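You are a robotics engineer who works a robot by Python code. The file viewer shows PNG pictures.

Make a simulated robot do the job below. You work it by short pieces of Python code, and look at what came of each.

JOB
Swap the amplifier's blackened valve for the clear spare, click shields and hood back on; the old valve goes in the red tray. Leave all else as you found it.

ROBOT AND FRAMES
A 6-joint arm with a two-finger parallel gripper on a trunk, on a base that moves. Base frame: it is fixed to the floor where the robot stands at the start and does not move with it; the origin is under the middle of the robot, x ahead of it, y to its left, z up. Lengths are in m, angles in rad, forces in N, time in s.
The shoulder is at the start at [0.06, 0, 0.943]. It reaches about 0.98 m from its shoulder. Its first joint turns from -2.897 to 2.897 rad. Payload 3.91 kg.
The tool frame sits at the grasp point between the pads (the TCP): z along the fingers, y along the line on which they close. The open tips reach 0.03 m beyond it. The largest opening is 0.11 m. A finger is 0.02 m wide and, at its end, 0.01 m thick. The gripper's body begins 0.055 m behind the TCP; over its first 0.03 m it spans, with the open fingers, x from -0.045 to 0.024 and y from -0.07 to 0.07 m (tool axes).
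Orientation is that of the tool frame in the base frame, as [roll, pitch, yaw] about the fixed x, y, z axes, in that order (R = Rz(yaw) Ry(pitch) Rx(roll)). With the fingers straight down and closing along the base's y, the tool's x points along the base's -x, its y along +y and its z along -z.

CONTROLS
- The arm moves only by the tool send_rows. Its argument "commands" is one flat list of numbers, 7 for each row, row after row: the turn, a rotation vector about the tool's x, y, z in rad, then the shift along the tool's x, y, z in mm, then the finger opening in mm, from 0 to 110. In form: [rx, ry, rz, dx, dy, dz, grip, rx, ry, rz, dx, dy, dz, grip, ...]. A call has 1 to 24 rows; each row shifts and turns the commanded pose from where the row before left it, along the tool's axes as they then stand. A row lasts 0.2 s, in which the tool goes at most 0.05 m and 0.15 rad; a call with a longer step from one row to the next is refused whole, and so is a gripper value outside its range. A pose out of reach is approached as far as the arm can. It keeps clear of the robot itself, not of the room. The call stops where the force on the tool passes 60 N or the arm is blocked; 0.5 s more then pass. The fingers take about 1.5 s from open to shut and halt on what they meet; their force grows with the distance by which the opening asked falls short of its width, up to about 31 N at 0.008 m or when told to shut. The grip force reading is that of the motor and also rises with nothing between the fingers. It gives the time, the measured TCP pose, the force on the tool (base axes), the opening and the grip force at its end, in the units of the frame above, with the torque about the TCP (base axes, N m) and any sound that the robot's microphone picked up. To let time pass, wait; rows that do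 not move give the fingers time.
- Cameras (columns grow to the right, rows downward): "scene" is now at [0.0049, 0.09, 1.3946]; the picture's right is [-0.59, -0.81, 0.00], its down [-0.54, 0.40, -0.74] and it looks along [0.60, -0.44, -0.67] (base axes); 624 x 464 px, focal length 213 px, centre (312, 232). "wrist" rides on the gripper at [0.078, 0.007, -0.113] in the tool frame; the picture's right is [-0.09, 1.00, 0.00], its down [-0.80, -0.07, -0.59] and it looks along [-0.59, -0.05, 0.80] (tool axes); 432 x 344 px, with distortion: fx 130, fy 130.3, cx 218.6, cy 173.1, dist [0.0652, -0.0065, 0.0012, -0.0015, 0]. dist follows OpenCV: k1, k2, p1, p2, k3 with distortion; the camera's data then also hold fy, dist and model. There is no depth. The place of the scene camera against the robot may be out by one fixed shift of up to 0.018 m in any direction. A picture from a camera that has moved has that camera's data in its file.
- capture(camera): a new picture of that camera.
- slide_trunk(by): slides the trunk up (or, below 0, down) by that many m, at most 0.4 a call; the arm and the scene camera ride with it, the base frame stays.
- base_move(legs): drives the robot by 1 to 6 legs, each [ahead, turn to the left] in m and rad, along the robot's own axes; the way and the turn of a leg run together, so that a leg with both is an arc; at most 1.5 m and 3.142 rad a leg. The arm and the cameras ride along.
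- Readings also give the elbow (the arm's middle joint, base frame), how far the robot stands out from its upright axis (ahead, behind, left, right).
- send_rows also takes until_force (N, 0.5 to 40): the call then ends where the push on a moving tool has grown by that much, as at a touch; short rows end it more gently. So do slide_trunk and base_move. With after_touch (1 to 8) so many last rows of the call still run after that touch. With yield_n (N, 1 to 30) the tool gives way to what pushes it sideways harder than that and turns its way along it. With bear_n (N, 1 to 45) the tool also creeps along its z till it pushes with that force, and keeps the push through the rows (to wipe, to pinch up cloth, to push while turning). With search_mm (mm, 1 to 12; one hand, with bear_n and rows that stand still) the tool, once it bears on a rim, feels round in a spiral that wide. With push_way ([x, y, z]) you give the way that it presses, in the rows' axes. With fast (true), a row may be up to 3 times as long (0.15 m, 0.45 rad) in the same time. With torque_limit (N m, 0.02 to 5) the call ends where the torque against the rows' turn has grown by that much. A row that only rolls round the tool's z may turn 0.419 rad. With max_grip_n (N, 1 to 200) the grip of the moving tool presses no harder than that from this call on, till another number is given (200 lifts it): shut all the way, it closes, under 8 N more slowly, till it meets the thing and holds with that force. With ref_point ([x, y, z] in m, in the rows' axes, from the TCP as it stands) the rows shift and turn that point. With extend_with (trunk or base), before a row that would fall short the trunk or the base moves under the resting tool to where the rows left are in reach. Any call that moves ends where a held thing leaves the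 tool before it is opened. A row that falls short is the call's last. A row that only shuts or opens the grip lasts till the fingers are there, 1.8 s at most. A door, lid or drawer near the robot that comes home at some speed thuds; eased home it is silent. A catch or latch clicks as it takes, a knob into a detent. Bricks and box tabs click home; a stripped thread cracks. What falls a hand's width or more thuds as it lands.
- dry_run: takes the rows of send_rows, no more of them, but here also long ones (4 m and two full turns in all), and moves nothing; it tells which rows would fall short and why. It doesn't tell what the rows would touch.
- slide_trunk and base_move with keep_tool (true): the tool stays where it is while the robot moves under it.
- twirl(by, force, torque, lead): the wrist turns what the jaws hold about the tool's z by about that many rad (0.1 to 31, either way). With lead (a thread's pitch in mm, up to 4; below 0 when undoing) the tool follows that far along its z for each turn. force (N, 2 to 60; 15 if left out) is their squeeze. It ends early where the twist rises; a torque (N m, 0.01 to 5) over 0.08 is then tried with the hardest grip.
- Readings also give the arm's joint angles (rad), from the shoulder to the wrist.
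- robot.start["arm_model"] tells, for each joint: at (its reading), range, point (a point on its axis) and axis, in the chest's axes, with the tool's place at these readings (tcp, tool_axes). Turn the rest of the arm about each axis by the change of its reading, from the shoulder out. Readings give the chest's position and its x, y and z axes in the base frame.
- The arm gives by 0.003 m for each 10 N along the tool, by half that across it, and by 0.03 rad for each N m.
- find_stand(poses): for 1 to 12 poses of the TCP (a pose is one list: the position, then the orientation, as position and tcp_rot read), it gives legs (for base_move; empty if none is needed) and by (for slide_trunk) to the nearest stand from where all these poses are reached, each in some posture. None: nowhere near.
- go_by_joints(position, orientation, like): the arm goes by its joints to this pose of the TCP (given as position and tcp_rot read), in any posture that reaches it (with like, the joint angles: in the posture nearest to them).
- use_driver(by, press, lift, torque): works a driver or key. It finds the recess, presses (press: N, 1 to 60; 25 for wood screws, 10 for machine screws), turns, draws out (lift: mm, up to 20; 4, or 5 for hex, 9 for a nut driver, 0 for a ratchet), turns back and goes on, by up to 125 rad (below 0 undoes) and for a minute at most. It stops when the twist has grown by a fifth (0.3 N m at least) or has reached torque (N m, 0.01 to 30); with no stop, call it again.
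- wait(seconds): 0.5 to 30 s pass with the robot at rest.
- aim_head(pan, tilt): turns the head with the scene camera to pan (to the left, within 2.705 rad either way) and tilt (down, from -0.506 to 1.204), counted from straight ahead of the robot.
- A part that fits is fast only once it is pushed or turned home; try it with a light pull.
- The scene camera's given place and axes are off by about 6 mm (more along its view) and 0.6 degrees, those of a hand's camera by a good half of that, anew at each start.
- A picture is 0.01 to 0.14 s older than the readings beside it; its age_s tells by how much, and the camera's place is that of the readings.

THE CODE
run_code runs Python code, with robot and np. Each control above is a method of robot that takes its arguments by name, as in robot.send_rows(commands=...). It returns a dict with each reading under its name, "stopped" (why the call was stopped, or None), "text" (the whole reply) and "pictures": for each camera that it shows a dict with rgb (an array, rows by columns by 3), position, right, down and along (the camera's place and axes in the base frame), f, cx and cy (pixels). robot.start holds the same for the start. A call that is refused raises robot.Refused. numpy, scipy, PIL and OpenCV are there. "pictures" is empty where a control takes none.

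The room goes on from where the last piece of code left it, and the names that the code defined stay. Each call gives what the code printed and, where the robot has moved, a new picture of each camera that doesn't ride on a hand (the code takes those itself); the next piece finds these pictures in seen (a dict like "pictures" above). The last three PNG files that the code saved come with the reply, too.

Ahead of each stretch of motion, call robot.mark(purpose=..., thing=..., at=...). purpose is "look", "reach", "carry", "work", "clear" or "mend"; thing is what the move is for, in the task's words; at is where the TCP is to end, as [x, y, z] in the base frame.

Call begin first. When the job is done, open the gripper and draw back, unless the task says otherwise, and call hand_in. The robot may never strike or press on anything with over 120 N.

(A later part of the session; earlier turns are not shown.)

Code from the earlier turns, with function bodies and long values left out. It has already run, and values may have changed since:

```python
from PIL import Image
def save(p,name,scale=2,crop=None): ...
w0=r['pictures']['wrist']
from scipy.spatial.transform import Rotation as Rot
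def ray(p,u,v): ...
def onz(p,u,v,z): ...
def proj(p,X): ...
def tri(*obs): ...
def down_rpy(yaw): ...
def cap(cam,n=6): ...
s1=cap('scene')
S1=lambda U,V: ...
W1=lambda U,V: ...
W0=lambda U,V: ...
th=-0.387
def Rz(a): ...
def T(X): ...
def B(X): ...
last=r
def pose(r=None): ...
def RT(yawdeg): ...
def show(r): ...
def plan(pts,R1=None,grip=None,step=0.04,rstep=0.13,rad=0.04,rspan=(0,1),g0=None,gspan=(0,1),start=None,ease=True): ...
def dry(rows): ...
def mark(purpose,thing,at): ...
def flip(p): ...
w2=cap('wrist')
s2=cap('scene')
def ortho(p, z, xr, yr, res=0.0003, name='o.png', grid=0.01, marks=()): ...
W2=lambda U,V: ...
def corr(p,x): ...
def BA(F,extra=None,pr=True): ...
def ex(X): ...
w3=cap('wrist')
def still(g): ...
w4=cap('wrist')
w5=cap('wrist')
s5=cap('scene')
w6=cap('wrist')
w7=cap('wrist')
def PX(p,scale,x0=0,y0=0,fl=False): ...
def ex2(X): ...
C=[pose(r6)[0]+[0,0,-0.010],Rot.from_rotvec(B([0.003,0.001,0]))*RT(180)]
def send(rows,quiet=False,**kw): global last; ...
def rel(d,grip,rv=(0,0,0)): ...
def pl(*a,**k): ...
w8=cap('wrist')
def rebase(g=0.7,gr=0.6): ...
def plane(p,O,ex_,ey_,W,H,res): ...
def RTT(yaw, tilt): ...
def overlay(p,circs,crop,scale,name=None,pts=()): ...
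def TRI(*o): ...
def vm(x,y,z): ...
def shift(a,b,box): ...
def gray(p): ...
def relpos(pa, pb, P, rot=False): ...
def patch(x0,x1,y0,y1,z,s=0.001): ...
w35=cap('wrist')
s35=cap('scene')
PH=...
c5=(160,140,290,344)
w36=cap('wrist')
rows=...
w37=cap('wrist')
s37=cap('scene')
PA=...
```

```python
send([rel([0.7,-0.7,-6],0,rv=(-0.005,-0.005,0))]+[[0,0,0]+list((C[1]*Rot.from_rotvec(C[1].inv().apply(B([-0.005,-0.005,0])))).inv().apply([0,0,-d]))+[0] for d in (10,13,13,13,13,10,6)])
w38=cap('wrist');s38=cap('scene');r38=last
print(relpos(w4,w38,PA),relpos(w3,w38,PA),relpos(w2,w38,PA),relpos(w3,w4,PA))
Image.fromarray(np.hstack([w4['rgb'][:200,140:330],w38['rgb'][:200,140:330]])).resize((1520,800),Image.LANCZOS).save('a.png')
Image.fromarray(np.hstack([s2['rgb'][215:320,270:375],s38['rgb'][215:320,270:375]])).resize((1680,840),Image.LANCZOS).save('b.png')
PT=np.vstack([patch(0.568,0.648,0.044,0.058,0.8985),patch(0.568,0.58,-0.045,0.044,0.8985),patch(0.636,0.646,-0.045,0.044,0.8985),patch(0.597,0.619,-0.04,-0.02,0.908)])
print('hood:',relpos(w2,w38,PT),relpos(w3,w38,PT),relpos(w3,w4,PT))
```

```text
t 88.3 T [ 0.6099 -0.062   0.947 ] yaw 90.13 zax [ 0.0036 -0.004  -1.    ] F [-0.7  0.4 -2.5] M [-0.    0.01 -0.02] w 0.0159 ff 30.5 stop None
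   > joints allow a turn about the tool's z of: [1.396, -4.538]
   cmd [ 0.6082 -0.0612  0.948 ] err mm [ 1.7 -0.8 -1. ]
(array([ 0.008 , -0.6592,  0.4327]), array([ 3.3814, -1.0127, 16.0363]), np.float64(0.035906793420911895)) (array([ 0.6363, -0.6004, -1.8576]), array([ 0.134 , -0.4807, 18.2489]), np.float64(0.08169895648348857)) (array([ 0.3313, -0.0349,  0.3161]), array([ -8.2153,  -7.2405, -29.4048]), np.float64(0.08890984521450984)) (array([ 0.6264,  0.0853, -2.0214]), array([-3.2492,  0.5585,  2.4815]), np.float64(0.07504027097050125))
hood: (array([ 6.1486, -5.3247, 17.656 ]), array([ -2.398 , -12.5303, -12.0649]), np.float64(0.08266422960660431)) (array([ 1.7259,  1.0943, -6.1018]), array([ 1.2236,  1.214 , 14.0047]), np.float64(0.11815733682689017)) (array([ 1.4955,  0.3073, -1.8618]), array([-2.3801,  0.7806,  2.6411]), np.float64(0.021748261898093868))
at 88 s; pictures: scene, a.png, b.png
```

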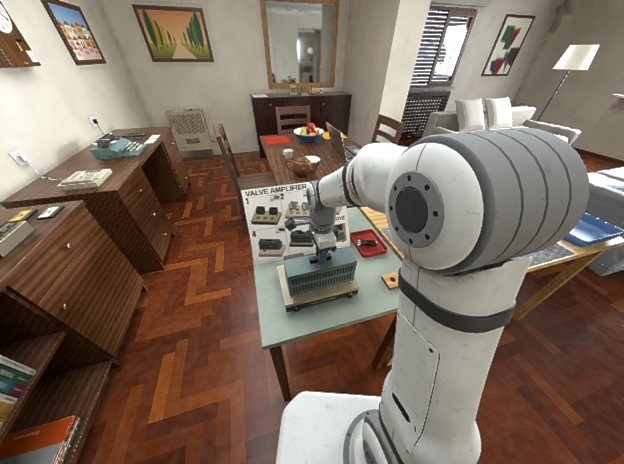

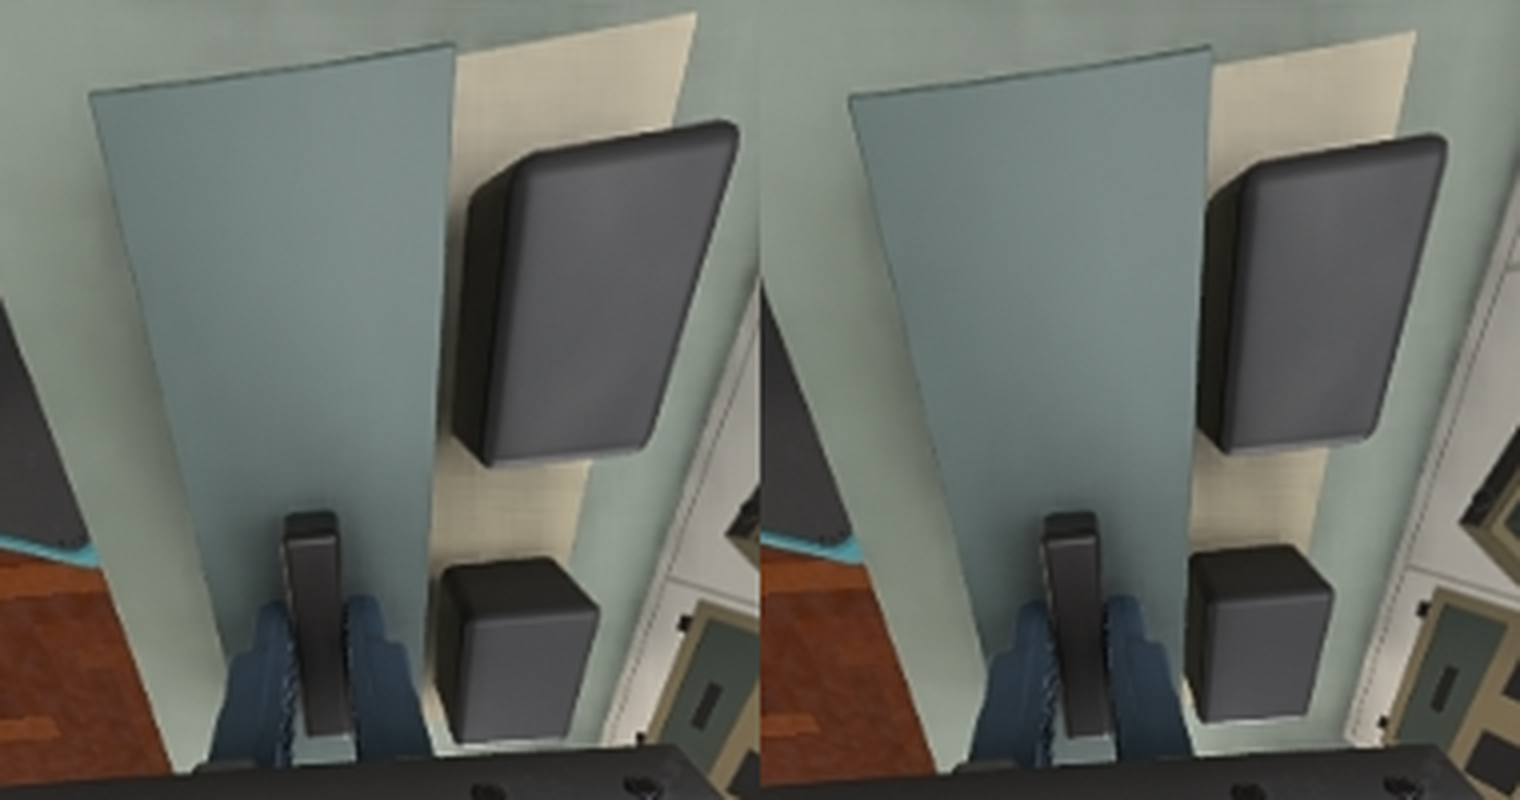

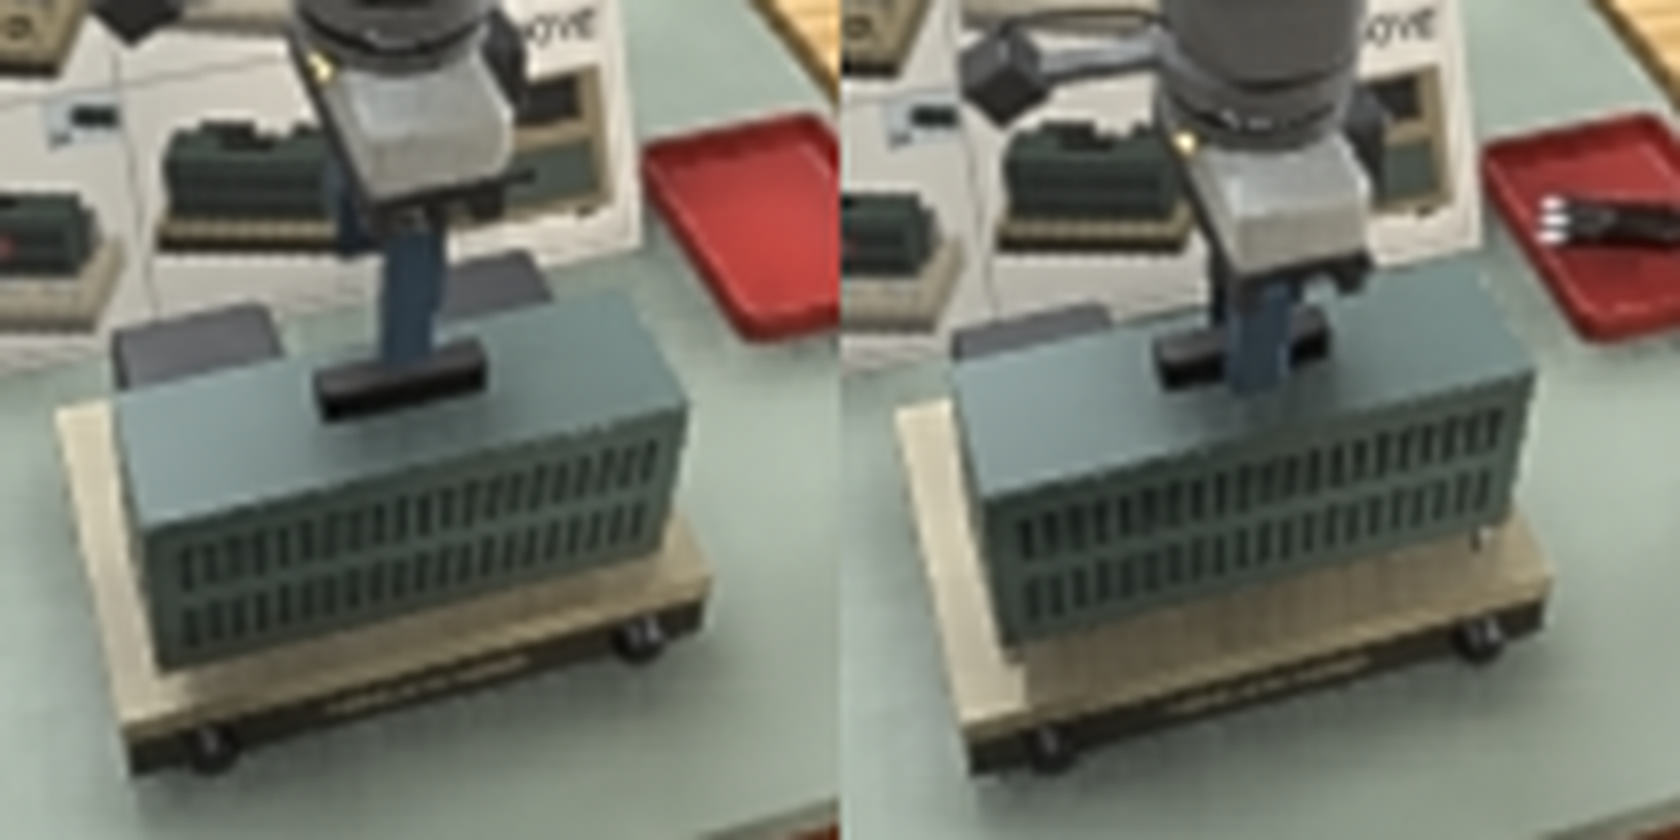

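```python
mark('work','hood',[0.6065,-0.0603,0.9316])
send([rel([-2.2,0.9,-2],0),rel([0,0,-2],0)]+[rel([0,0,-2],0)]*10,until_force=15)
w39=cap('wrist');s39=cap('scene');r39=last
print(relpos(w4,w39,PA))
Image.fromarray(np.hstack([w4['rgb'][:200,140:330],w39['rgb'][:200,140:330]])).resize((1520,800),Image.LANCZOS).save('a.png')
Image.fromarray(np.hstack([s2['rgb'][215:320,270:375],s39['rgb'][215:320,270:375]])).resize((1680,840),Image.LANCZOS).save('b.png')
```

```text
t 91.4 T [ 0.6069 -0.0606  0.9312] yaw 90.18 zax [ 0.0046  0.     -1.    ] F [ 0.1 -0.2  0.4] M [ 0.13 -0.   -0.03] w 0.0159 ff 30.6 stop stopped in row 12: the force on the tool changed by as much as was asked; the commanded pose now lies on the row's line, as far along as the tool got
   > joints allow a turn about the tool's z of: [1.396, -4.538]
   > heard: snap
   > stopped in row 12: the force on the tool changed by as much as was asked; the commanded pose now lies on the row's line, as far along as the tool got
   cmd [ 0.6067 -0.0606  0.9312] err mm [ 0.2 -0.1 -0. ]
(array([-0.7043, -1.0613,  0.1888]), array([ 0.945 , -0.6279,  0.5049]), np.float64(0.014354907753100828))
at 91 s; pictures: scene, a.png, b.png
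```

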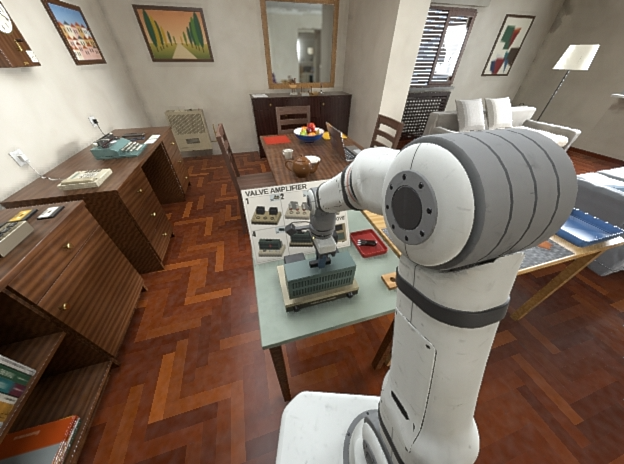

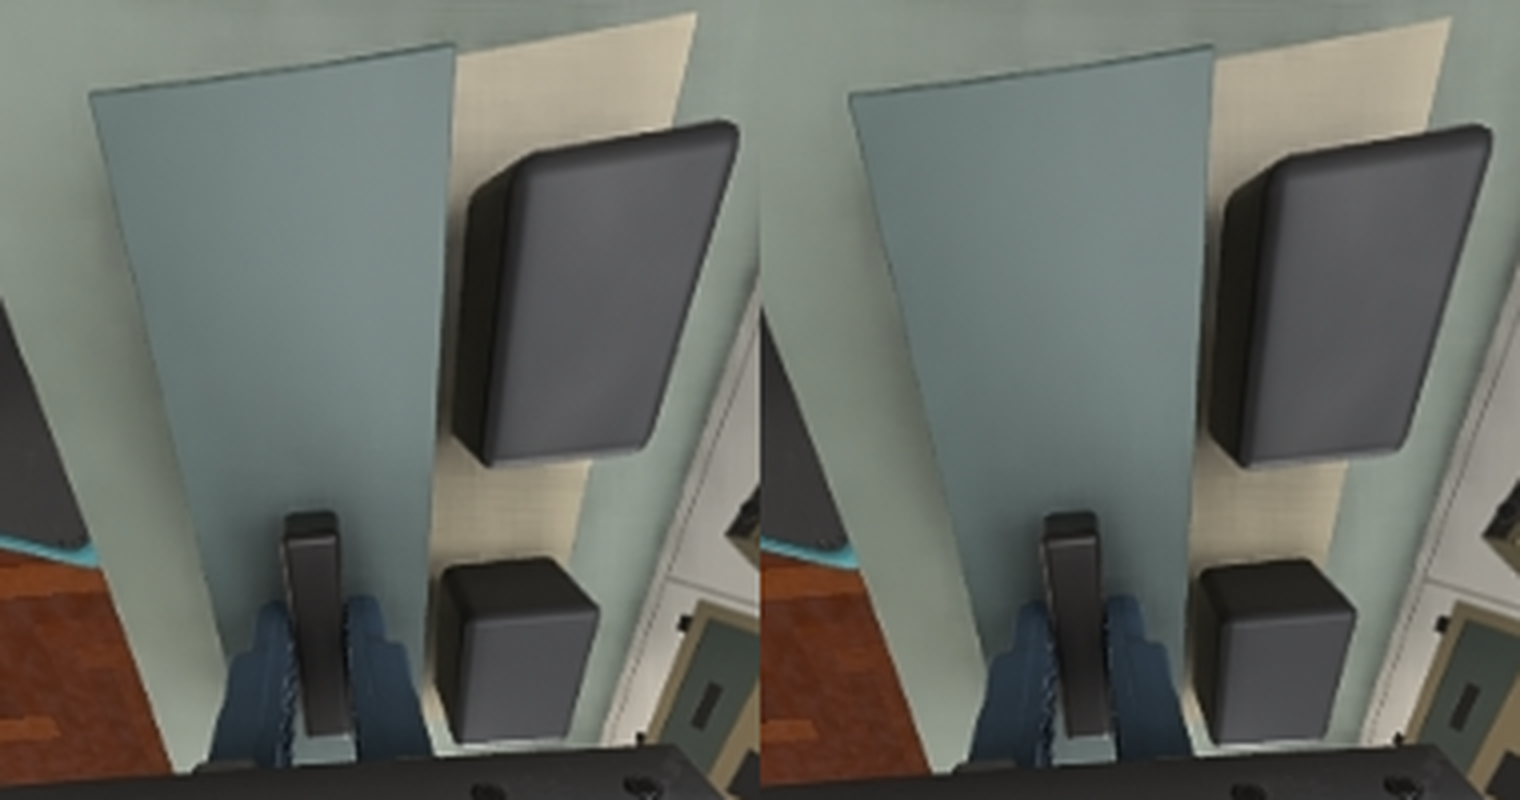

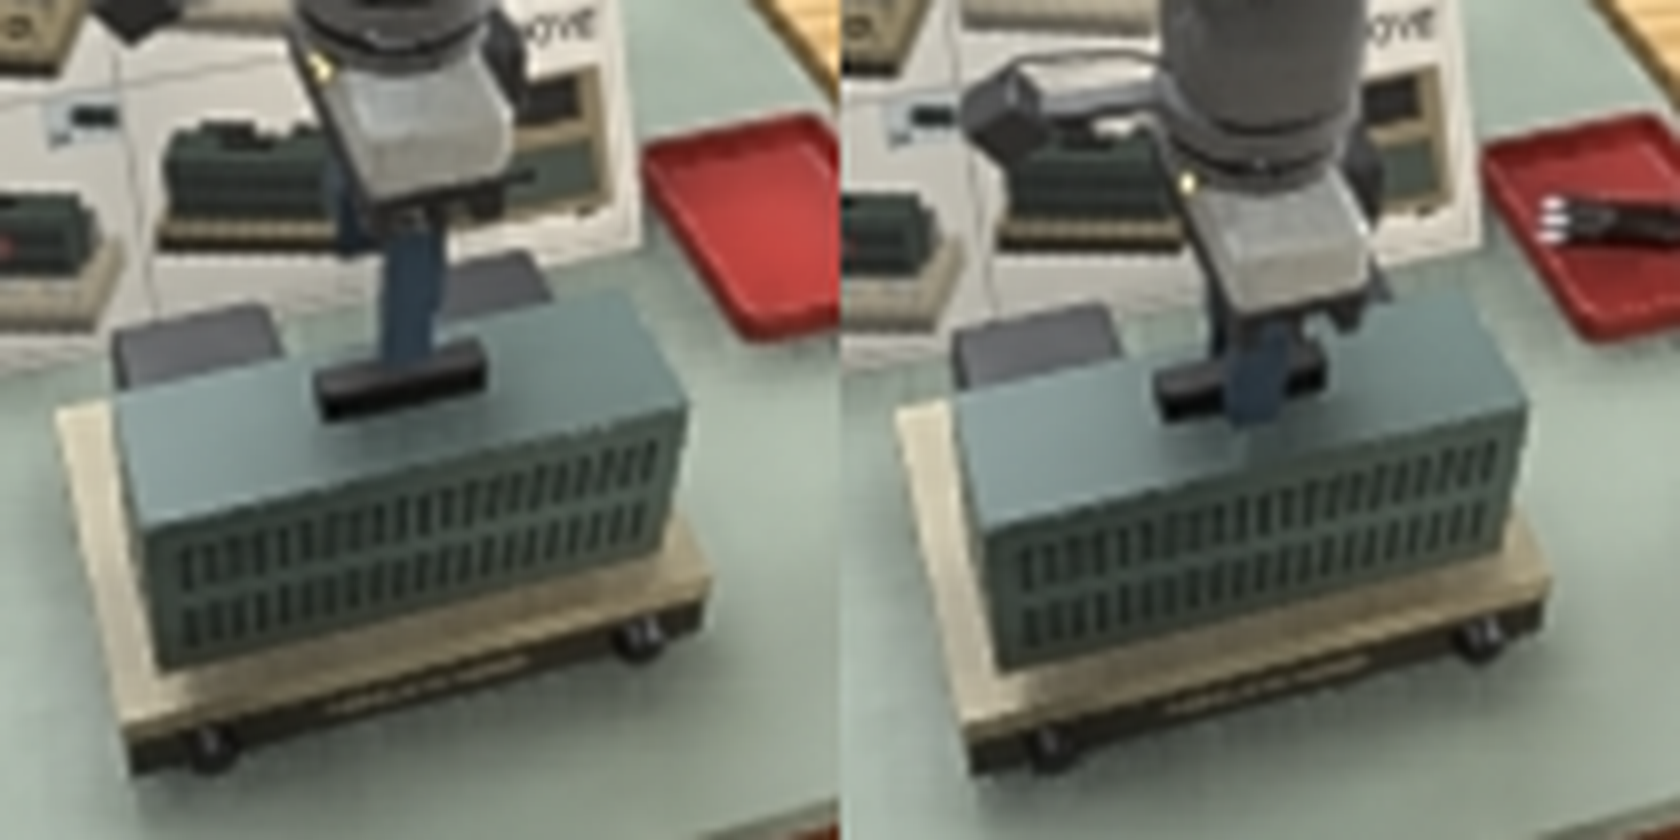

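```python
send([rel([0,0,1.0],0),rel([0,0,0.9],0),still(0),still(0),still(0)])
```

```text
t 92.5 T [ 0.6069 -0.0606  0.9312] yaw 90.18 zax [ 0.0036 -0.001  -1.    ] F [-0.3  0.7 -5.2] M [-0.15 -0.08 -0.07] w 0.0159 ff 31.0 stop None
   > mean force: [-0.66, 0.08, -5.33]
   > joints allow a turn about the tool's z of: [1.396, -4.538]
   cmd [ 0.6067 -0.0606  0.9331] err mm [ 0.2 -0.1 -1.9]
at 93 s; pictures: scene
```

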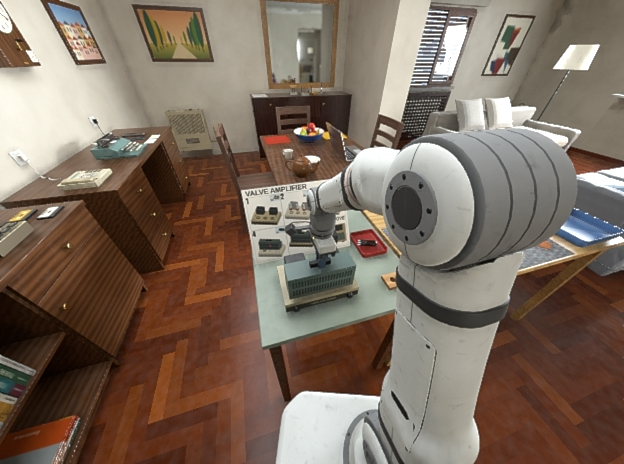

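```python
mark('clear','hood',[0.54,-0.10,1.08])
send([rel([0,0,-1.5],0),still(40)])
send(pl([[0.6067,-0.0606,1.02],[0.54,-0.10,1.08]],RT(90),grip=80,g0=40,step=0.035,rad=0.05))
w40=cap('wrist');s40=cap('scene')
Image.fromarray(np.hstack([s1['rgb'][170:355,235:440],s40['rgb'][170:355,235:440]])).resize((1640,740),Image.LANCZOS).save('b.png')
save(w40,'w.png',3)
```

```text
t 93.4 T [ 0.6065 -0.0604  0.9313] yaw 89.90 zax [ 0.0026 -0.004  -1.    ] F [-0.1 -0.3 -0.4] M [0.04 0.01 0.03] w 0.0403 ff 0.1 stop None
   > joints allow a turn about the tool's z of: [1.396, -4.538]
   cmd [ 0.6067 -0.0606  0.9316] err mm [-0.1  0.2 -0.3]
t 95.6 T [ 0.5409 -0.0997  1.0788] yaw 89.95 zax [ 0.0006  0.003  -1.    ] F [ 0.2 -0.   0.9] M [0.02 0.02 0.01] w 0.0809 ff 0.0 stop None
   > joints allow a turn about the tool's z of: [1.396, -4.363]
   cmd [ 0.54 -0.1   1.08] err mm [ 0.9  0.3 -1.2]
at 96 s; pictures: scene, b.png, w.png
```

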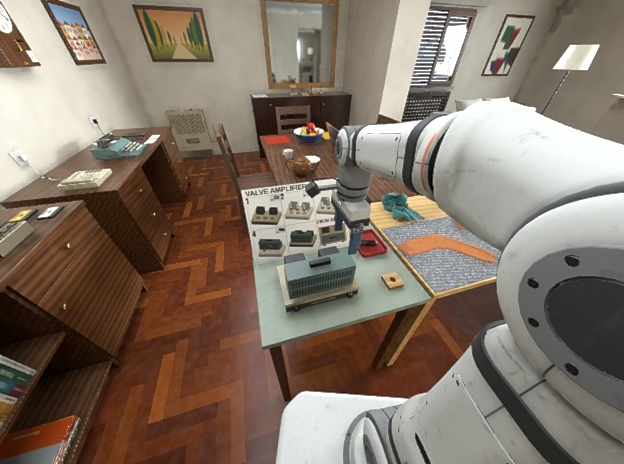

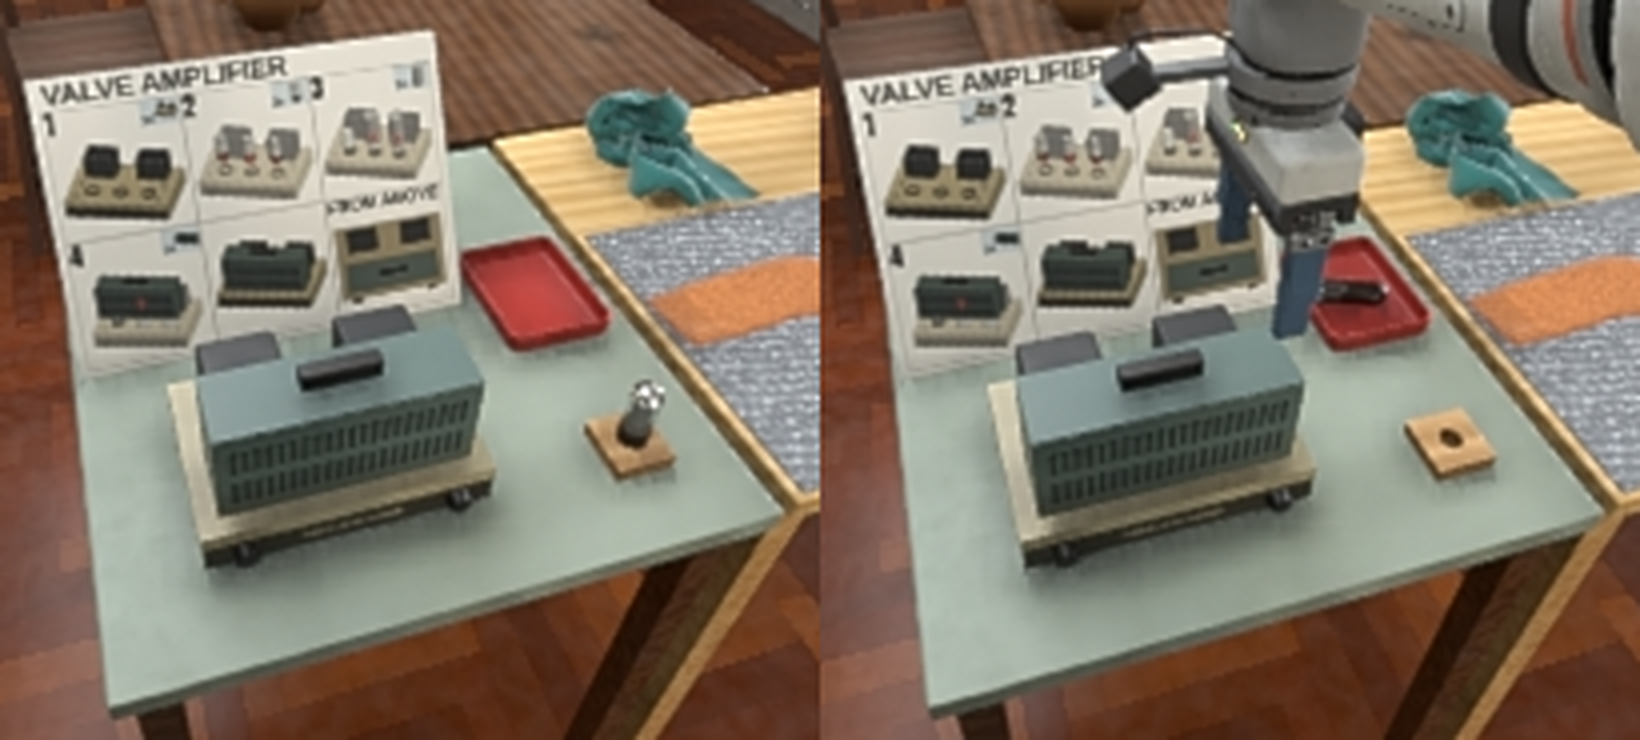

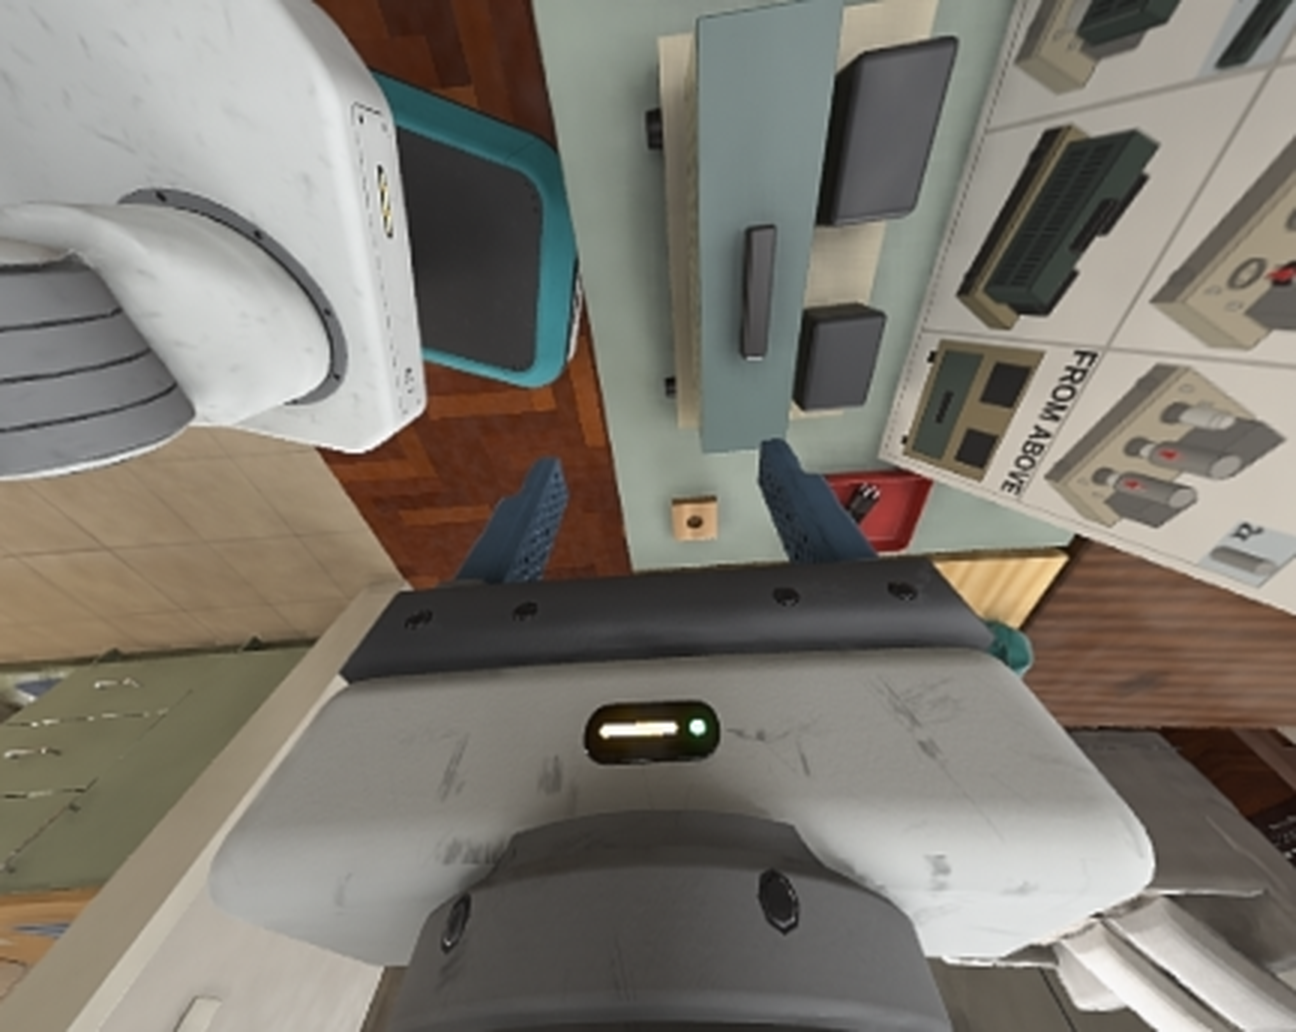

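Request:
hand_in()

```text
Handed in.
```

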